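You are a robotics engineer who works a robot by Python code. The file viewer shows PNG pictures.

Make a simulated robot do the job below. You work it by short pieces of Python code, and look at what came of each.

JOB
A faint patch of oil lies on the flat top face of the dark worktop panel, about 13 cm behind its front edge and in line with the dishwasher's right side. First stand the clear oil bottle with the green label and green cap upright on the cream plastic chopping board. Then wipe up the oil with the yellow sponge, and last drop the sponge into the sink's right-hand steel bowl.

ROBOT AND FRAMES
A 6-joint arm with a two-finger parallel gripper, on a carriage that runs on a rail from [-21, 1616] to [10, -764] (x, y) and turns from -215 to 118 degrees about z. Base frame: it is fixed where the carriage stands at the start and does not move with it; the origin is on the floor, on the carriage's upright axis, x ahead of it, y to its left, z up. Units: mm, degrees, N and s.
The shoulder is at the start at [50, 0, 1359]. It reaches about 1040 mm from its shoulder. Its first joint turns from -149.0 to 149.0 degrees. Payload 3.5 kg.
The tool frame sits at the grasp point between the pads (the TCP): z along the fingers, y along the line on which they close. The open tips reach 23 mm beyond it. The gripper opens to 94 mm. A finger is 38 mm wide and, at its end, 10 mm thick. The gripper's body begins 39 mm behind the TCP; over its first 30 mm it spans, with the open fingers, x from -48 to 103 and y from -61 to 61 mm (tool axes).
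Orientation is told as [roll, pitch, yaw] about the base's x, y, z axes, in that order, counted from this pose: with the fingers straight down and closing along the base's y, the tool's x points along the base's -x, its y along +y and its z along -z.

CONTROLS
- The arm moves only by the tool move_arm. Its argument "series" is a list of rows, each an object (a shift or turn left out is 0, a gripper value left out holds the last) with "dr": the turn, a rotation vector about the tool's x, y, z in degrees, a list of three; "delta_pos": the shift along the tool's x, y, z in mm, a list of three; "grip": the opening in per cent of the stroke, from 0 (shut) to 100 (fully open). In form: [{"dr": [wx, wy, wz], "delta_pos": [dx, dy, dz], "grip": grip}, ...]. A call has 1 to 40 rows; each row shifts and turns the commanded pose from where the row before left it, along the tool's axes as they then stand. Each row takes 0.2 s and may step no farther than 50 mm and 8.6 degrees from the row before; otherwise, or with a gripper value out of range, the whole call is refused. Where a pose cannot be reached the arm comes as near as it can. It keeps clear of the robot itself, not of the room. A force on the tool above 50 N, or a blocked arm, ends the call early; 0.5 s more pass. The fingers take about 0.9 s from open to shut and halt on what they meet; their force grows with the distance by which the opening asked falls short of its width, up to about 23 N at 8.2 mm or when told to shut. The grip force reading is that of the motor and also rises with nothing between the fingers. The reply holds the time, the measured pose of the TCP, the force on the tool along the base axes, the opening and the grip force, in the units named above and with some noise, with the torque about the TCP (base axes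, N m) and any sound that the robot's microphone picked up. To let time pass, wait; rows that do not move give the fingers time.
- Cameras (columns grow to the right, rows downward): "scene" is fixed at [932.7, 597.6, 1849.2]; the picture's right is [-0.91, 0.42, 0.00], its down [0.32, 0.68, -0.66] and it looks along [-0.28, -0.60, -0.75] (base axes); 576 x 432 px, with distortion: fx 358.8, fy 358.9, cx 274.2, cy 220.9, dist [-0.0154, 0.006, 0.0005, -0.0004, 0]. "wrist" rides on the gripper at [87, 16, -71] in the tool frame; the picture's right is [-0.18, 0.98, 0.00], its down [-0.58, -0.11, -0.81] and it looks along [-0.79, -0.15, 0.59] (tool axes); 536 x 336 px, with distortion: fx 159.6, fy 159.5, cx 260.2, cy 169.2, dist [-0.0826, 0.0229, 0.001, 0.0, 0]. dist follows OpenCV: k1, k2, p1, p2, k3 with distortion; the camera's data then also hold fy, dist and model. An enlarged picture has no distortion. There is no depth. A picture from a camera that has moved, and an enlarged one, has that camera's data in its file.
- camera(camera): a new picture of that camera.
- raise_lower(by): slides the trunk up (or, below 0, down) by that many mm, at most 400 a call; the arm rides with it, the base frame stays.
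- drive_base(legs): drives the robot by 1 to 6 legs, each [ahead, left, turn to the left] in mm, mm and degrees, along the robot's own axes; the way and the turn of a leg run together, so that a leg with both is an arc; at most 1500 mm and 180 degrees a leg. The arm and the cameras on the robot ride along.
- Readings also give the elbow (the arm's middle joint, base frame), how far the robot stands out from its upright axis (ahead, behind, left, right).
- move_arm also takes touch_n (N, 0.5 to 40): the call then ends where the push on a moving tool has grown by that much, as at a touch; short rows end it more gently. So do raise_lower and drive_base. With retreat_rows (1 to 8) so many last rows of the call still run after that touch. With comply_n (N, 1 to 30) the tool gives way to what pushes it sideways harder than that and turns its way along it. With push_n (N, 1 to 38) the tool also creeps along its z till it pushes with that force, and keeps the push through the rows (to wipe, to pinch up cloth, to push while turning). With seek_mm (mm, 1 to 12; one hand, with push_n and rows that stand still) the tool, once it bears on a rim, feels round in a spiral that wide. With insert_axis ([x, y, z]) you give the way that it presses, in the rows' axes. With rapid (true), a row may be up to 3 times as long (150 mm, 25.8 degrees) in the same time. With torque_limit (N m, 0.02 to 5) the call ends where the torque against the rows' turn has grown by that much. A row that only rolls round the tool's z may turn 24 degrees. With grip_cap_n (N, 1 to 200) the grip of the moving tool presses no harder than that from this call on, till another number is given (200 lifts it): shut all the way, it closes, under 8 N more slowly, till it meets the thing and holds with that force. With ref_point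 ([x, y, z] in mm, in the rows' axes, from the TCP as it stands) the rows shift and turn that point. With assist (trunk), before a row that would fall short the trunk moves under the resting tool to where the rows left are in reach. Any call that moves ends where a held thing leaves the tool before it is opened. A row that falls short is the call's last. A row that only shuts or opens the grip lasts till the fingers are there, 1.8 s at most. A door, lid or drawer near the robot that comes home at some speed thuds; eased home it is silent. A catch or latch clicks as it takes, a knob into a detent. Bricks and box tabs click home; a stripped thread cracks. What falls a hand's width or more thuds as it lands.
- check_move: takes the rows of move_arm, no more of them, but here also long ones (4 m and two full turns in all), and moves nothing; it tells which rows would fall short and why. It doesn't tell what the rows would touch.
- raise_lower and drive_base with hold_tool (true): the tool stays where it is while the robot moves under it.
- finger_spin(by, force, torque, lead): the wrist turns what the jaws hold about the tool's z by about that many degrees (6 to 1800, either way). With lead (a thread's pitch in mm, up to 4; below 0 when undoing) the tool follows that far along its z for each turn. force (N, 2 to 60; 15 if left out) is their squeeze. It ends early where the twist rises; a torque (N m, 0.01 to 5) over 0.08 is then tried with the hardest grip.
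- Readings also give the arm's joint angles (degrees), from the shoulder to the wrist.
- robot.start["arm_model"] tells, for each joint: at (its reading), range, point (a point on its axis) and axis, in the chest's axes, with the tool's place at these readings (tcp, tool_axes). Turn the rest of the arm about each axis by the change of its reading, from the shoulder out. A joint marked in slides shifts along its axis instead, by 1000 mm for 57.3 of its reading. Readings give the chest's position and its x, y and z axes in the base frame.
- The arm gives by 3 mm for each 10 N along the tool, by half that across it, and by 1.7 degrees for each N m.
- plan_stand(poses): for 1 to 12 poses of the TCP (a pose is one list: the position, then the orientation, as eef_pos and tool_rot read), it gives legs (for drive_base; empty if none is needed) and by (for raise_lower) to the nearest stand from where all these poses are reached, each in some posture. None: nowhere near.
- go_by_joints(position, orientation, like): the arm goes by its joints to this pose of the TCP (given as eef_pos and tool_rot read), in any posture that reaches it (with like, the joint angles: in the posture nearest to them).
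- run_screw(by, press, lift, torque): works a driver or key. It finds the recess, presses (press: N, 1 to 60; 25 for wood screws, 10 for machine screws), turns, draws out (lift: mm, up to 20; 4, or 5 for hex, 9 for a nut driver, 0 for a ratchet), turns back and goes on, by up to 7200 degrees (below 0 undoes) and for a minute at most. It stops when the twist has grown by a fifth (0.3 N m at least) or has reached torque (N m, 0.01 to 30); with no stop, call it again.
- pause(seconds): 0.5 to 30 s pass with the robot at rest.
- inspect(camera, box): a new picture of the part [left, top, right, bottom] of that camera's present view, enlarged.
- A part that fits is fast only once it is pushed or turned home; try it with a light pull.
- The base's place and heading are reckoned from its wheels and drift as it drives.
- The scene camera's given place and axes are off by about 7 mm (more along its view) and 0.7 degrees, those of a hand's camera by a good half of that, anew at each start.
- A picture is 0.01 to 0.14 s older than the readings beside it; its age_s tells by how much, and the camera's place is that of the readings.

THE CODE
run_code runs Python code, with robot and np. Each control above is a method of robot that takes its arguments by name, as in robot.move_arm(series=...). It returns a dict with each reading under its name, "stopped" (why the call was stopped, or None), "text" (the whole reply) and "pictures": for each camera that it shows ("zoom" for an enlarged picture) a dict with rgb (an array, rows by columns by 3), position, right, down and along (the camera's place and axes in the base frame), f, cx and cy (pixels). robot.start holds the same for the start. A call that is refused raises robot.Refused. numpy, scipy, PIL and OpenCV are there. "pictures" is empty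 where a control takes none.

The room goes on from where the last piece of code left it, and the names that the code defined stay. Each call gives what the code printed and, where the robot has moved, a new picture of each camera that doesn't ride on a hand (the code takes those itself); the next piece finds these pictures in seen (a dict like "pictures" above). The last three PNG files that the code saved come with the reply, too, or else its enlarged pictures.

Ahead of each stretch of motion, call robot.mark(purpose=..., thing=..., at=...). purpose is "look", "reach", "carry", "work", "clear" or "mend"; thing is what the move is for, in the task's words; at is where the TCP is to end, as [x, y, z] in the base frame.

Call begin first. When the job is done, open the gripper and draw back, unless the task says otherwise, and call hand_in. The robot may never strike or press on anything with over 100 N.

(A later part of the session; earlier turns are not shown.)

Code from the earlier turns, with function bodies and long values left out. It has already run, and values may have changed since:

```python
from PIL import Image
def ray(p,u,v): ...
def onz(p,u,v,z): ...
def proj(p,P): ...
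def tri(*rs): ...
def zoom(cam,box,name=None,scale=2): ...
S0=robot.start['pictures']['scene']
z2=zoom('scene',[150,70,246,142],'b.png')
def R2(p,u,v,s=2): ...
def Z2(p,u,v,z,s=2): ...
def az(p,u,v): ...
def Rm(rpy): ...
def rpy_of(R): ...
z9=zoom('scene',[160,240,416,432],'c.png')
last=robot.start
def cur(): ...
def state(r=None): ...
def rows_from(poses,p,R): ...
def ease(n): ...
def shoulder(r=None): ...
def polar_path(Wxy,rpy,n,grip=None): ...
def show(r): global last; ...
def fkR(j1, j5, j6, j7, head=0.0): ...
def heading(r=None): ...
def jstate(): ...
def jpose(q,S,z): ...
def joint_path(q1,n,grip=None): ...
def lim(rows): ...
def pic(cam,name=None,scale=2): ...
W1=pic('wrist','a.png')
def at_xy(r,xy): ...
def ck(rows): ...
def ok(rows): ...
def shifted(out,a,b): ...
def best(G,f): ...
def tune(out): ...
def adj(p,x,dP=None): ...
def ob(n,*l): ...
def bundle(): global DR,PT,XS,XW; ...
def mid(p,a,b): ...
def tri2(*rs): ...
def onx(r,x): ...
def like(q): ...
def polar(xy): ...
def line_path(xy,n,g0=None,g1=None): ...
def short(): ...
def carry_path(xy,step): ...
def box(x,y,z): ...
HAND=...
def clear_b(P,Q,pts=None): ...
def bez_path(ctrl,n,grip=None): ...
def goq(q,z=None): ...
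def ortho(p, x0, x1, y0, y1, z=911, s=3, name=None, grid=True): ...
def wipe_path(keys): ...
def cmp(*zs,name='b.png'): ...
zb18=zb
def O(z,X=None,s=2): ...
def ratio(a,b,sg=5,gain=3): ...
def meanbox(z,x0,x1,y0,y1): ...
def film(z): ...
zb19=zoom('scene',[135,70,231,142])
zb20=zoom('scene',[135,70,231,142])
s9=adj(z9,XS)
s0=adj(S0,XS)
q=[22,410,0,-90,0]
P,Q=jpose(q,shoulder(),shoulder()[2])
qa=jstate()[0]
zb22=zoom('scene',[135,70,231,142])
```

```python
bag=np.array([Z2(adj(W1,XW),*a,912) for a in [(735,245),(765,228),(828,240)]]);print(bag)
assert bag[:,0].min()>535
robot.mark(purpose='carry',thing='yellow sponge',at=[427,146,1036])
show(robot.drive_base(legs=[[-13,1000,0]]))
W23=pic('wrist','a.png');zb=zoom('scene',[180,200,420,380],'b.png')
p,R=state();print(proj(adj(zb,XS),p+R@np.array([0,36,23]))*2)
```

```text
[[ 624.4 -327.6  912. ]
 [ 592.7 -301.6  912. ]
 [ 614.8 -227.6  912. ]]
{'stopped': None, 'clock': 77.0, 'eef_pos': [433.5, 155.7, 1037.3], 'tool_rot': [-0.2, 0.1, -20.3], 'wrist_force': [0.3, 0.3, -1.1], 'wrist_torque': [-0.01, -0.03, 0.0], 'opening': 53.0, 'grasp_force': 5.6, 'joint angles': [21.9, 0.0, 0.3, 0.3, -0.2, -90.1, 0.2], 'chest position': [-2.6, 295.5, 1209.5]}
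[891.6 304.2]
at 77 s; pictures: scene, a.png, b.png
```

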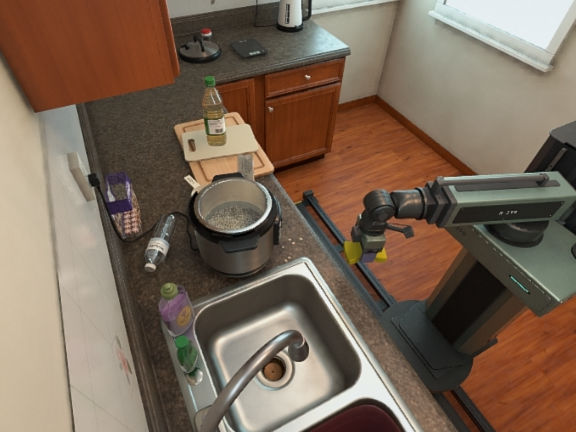

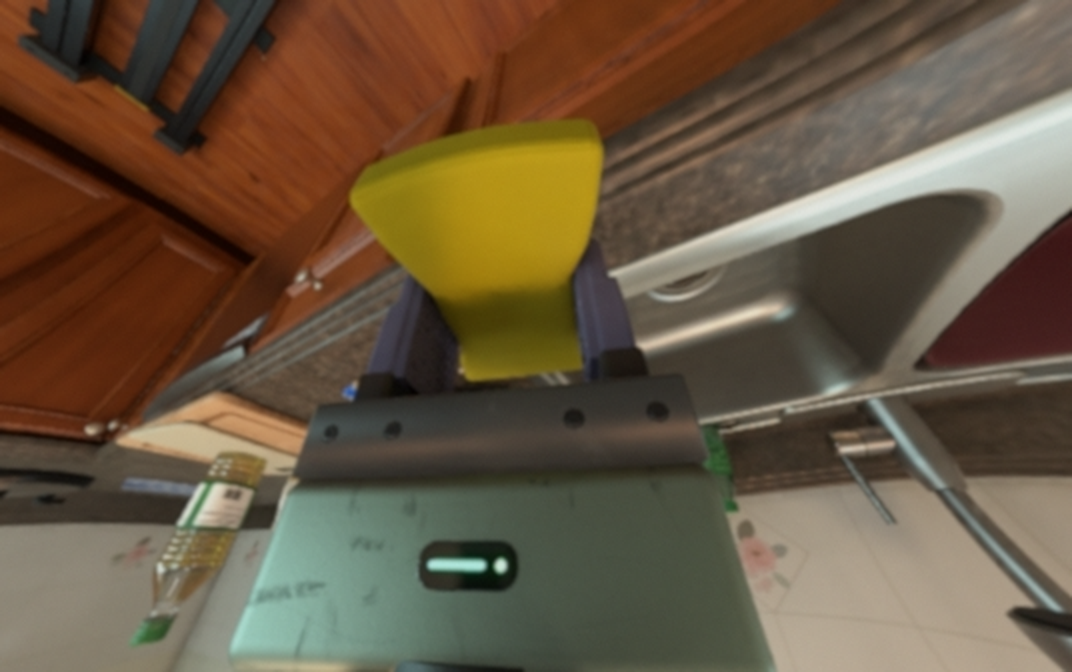

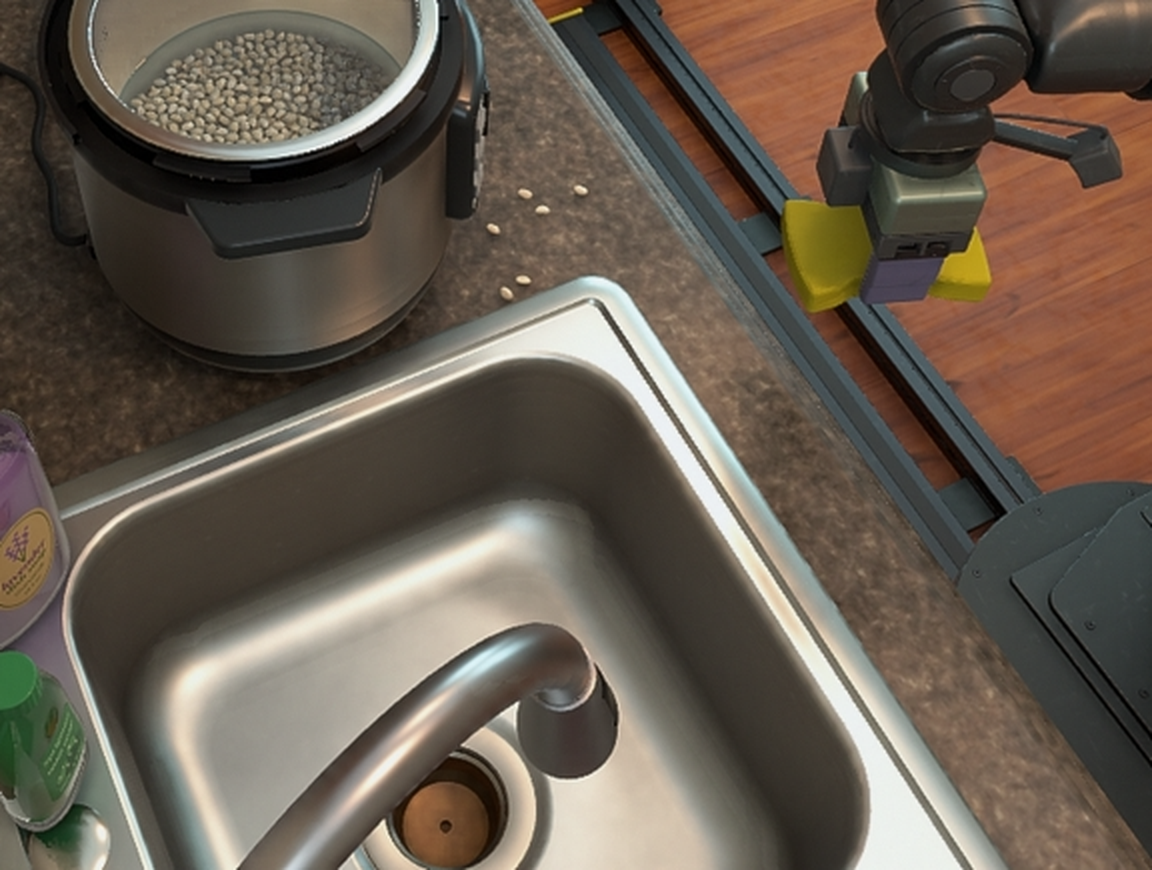

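```python
sp,e=tri(R2(s9,622,505),R2(adj(W23,XW),1055,635));print('spout',sp,e)
assert sp[1]>330
a,rr=polar([715,200]);q=[a,rr,0,-90,0]
robot.mark(purpose='carry',thing='yellow sponge',at=[715,200,850])
show(goq(q))
if not last['stopped'] and np.linalg.norm(np.array(last['eef_pos'][:2])-[715,200])<10:
    show(robot.raise_lower(by=850-last['eef_pos'][2]))
W24=pic('wrist','a.png');zb=zoom('scene',[180,220,420,400],'b.png')
```

```text
spout [ 767.3  367.6 1137.5] [5.83941136370258, 5.83941136370244]
{'stopped': None, 'clock': 78.5, 'eef_pos': [715.6, 199.8, 1036.7], 'tool_rot': [0.0, -0.2, -8.2], 'wrist_force': [0.0, -1.0, 0.5], 'wrist_torque': [-0.04, -0.01, 0.01], 'opening': 53.0, 'grasp_force': 5.8, 'joint angles': [10.2, 0.0, 7.9, 7.9, 0.1, -89.9, -0.1], 'chest position': [-4.3, 294.9, 1208.8]}
{'stopped': None, 'clock': 81.0, 'eef_pos': [714.9, 200.1, 851.1], 'tool_rot': [0.0, -0.3, -8.2], 'wrist_force': [-0.2, 0.4, 0.0], 'wrist_torque': [-0.04, 0.01, 0.01], 'opening': 53.0, 'grasp_force': 5.7, 'joint angles': [10.2, 0.0, 7.9, 7.9, 0.1, -89.8, -0.1], 'chest position': [-3.0, 295.5, 1021.4]}
at 81 s; pictures: scene, a.png, b.png
```

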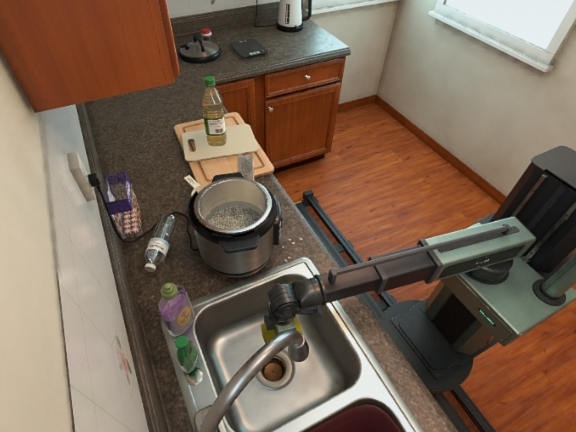

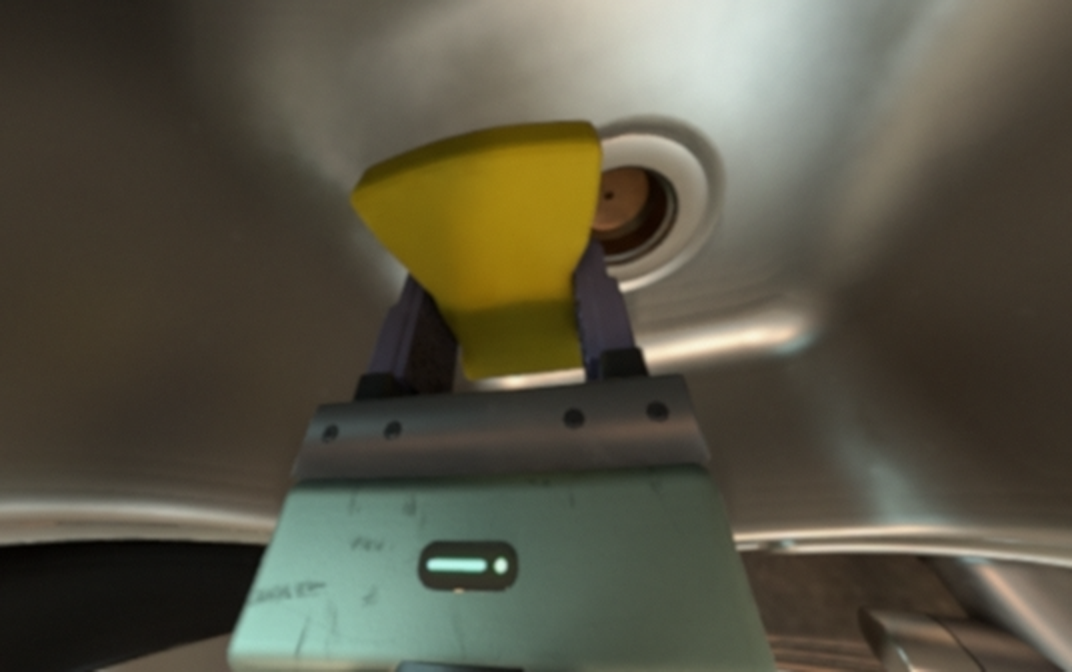

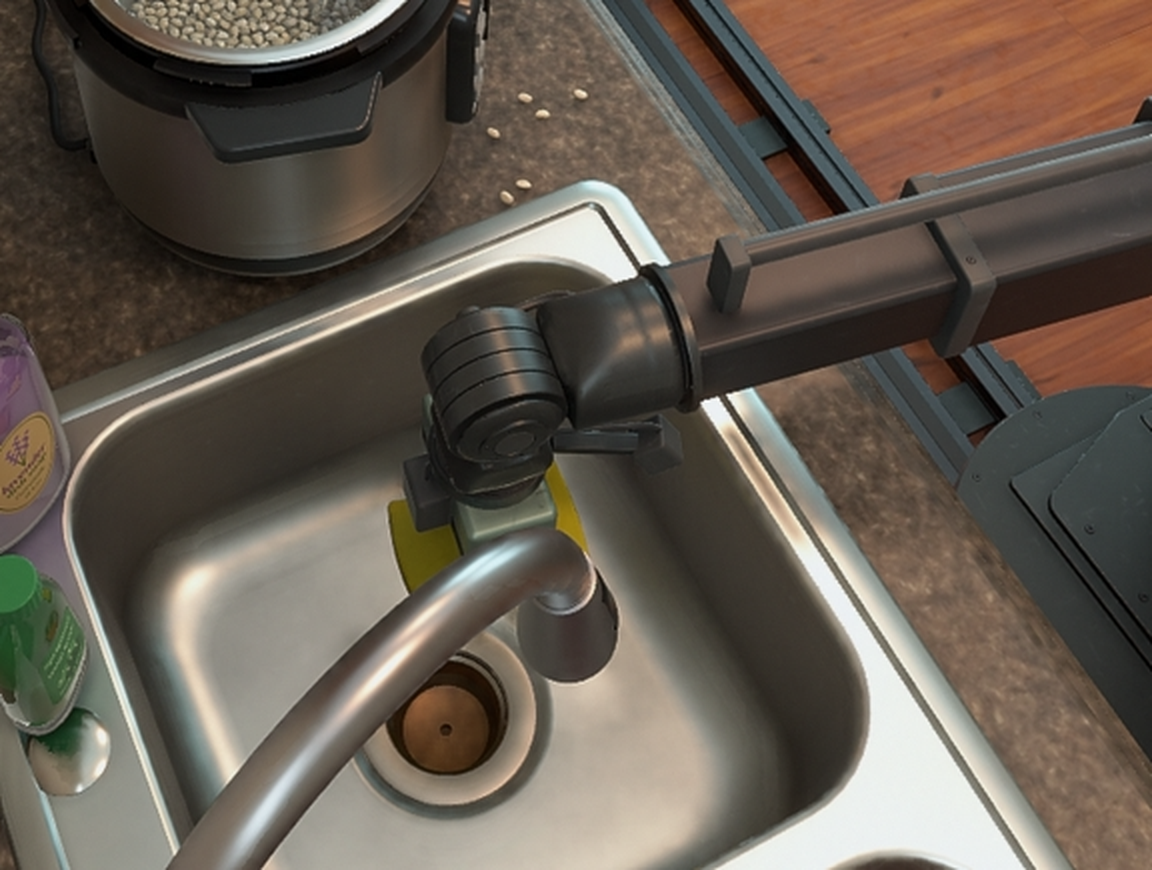

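```python
robot.mark(purpose='clear',thing='yellow sponge',at=[715,200,1010])
show(robot.move_arm(series=[{'grip':100}]))
show(robot.raise_lower(by=160))
W25=pic('wrist','a.png')
q=[jstate()[0][0],420,0,-90,0];P,Q=jpose(q,shoulder(),shoulder()[2])
robot.mark(purpose='clear',thing='yellow sponge',at=P.tolist())
show(goq(q))
_=zoom('scene',[180,220,420,400],'b.png');_=zoom('scene',[120,60,280,180],'c.png')
```

```text
{'stopped': None, 'clock': 81.9, 'eef_pos': [715.0, 199.2, 850.8], 'tool_rot': [0.0, -0.3, -8.2], 'wrist_force': [-0.9, -0.1, 0.0], 'wrist_torque': [0.01, 0.03, 0.01], 'opening': 93.8, 'grasp_force': 0.0, 'joint angles': [10.2, 0.0, 7.9, 7.9, 0.1, -89.8, -0.1], 'chest position': [-3.0, 296.0, 1022.3]}
{'stopped': None, 'clock': 84.2, 'eef_pos': [716.3, 201.1, 1010.0], 'tool_rot': [0.0, -0.3, -8.2], 'wrist_force': [0.0, 0.2, -0.6], 'wrist_torque': [0.01, -0.02, 0.02], 'opening': 93.8, 'grasp_force': 0.2, 'joint angles': [10.2, 0.0, 7.9, 7.9, 0.1, -89.8, 0.0], 'chest position': [-4.7, 295.4, 1181.7]}
{'stopped': None, 'clock': 85.6, 'eef_pos': [461.2, 237.7, 1009.6], 'tool_rot': [0.1, -0.3, -8.2], 'wrist_force': [-1.6, -0.3, -0.1], 'wrist_torque': [0.03, 0.0, -0.03], 'opening': 93.8, 'grasp_force': 0.1, 'joint angles': [10.2, 0.0, 0.5, 0.5, 0.1, -89.7, 0.0], 'chest position': [-4.7, 295.4, 1182.0]}
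at 86 s; pictures: scene, a.png, b.png, c.png
```

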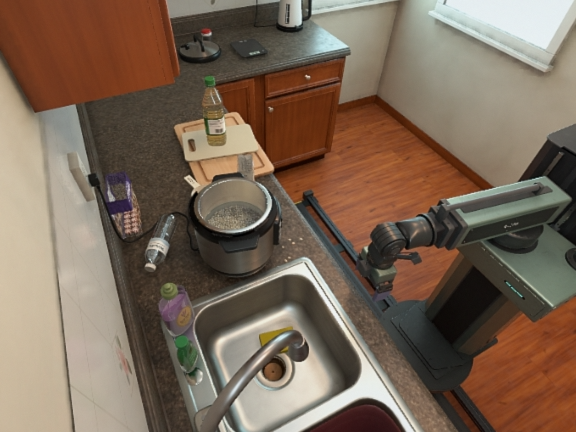

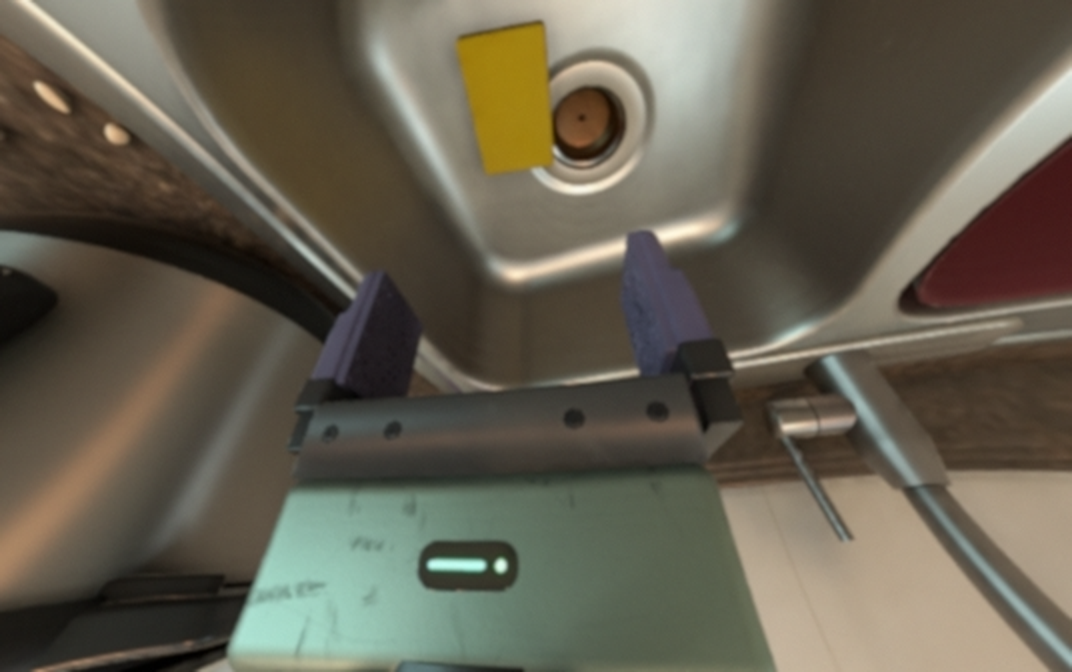

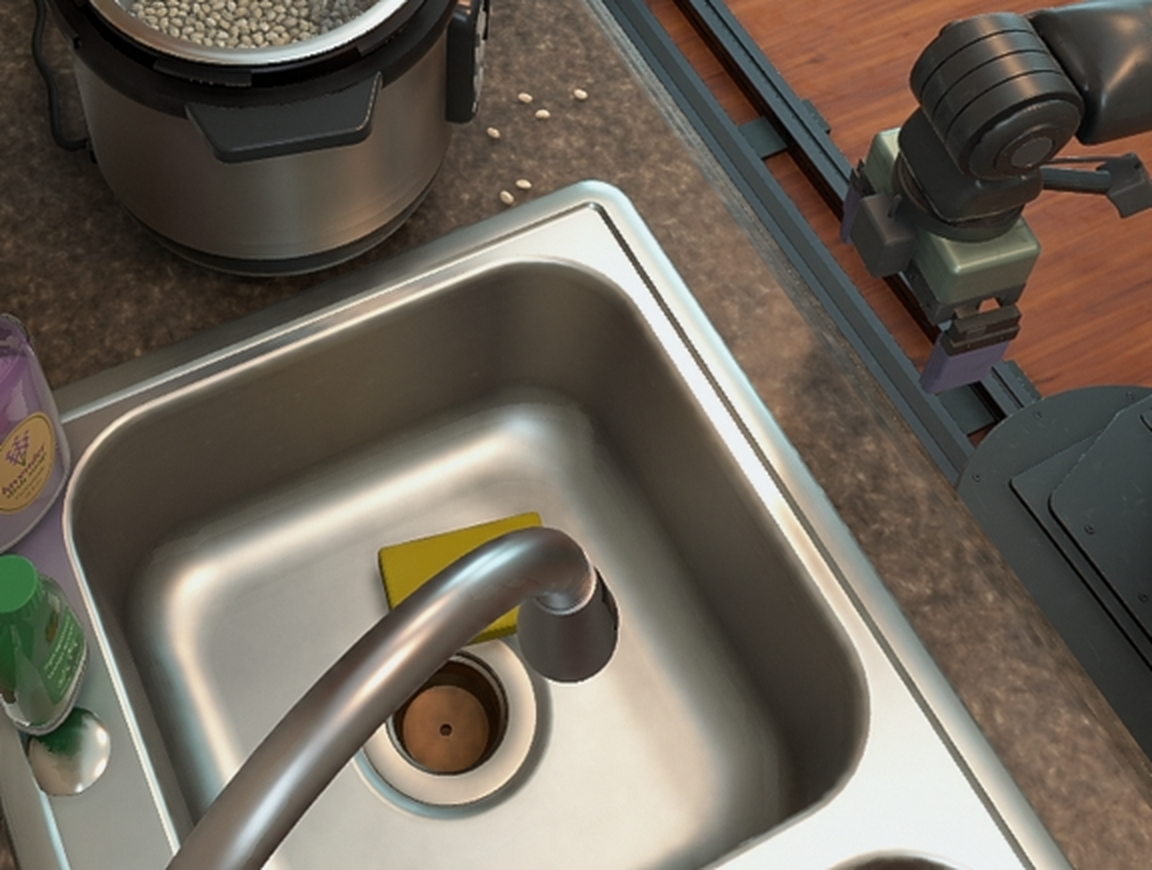

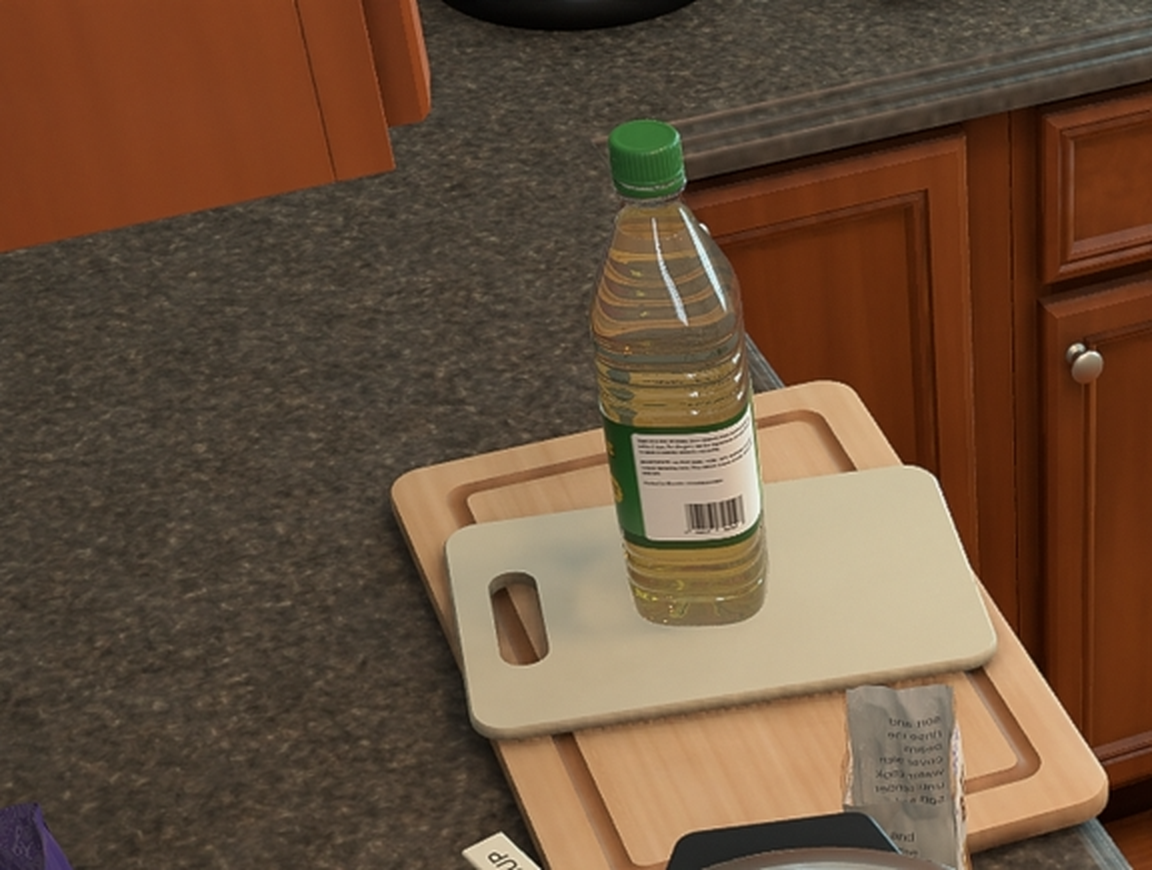

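Request:
hand_in()

```text
Handed in.
```

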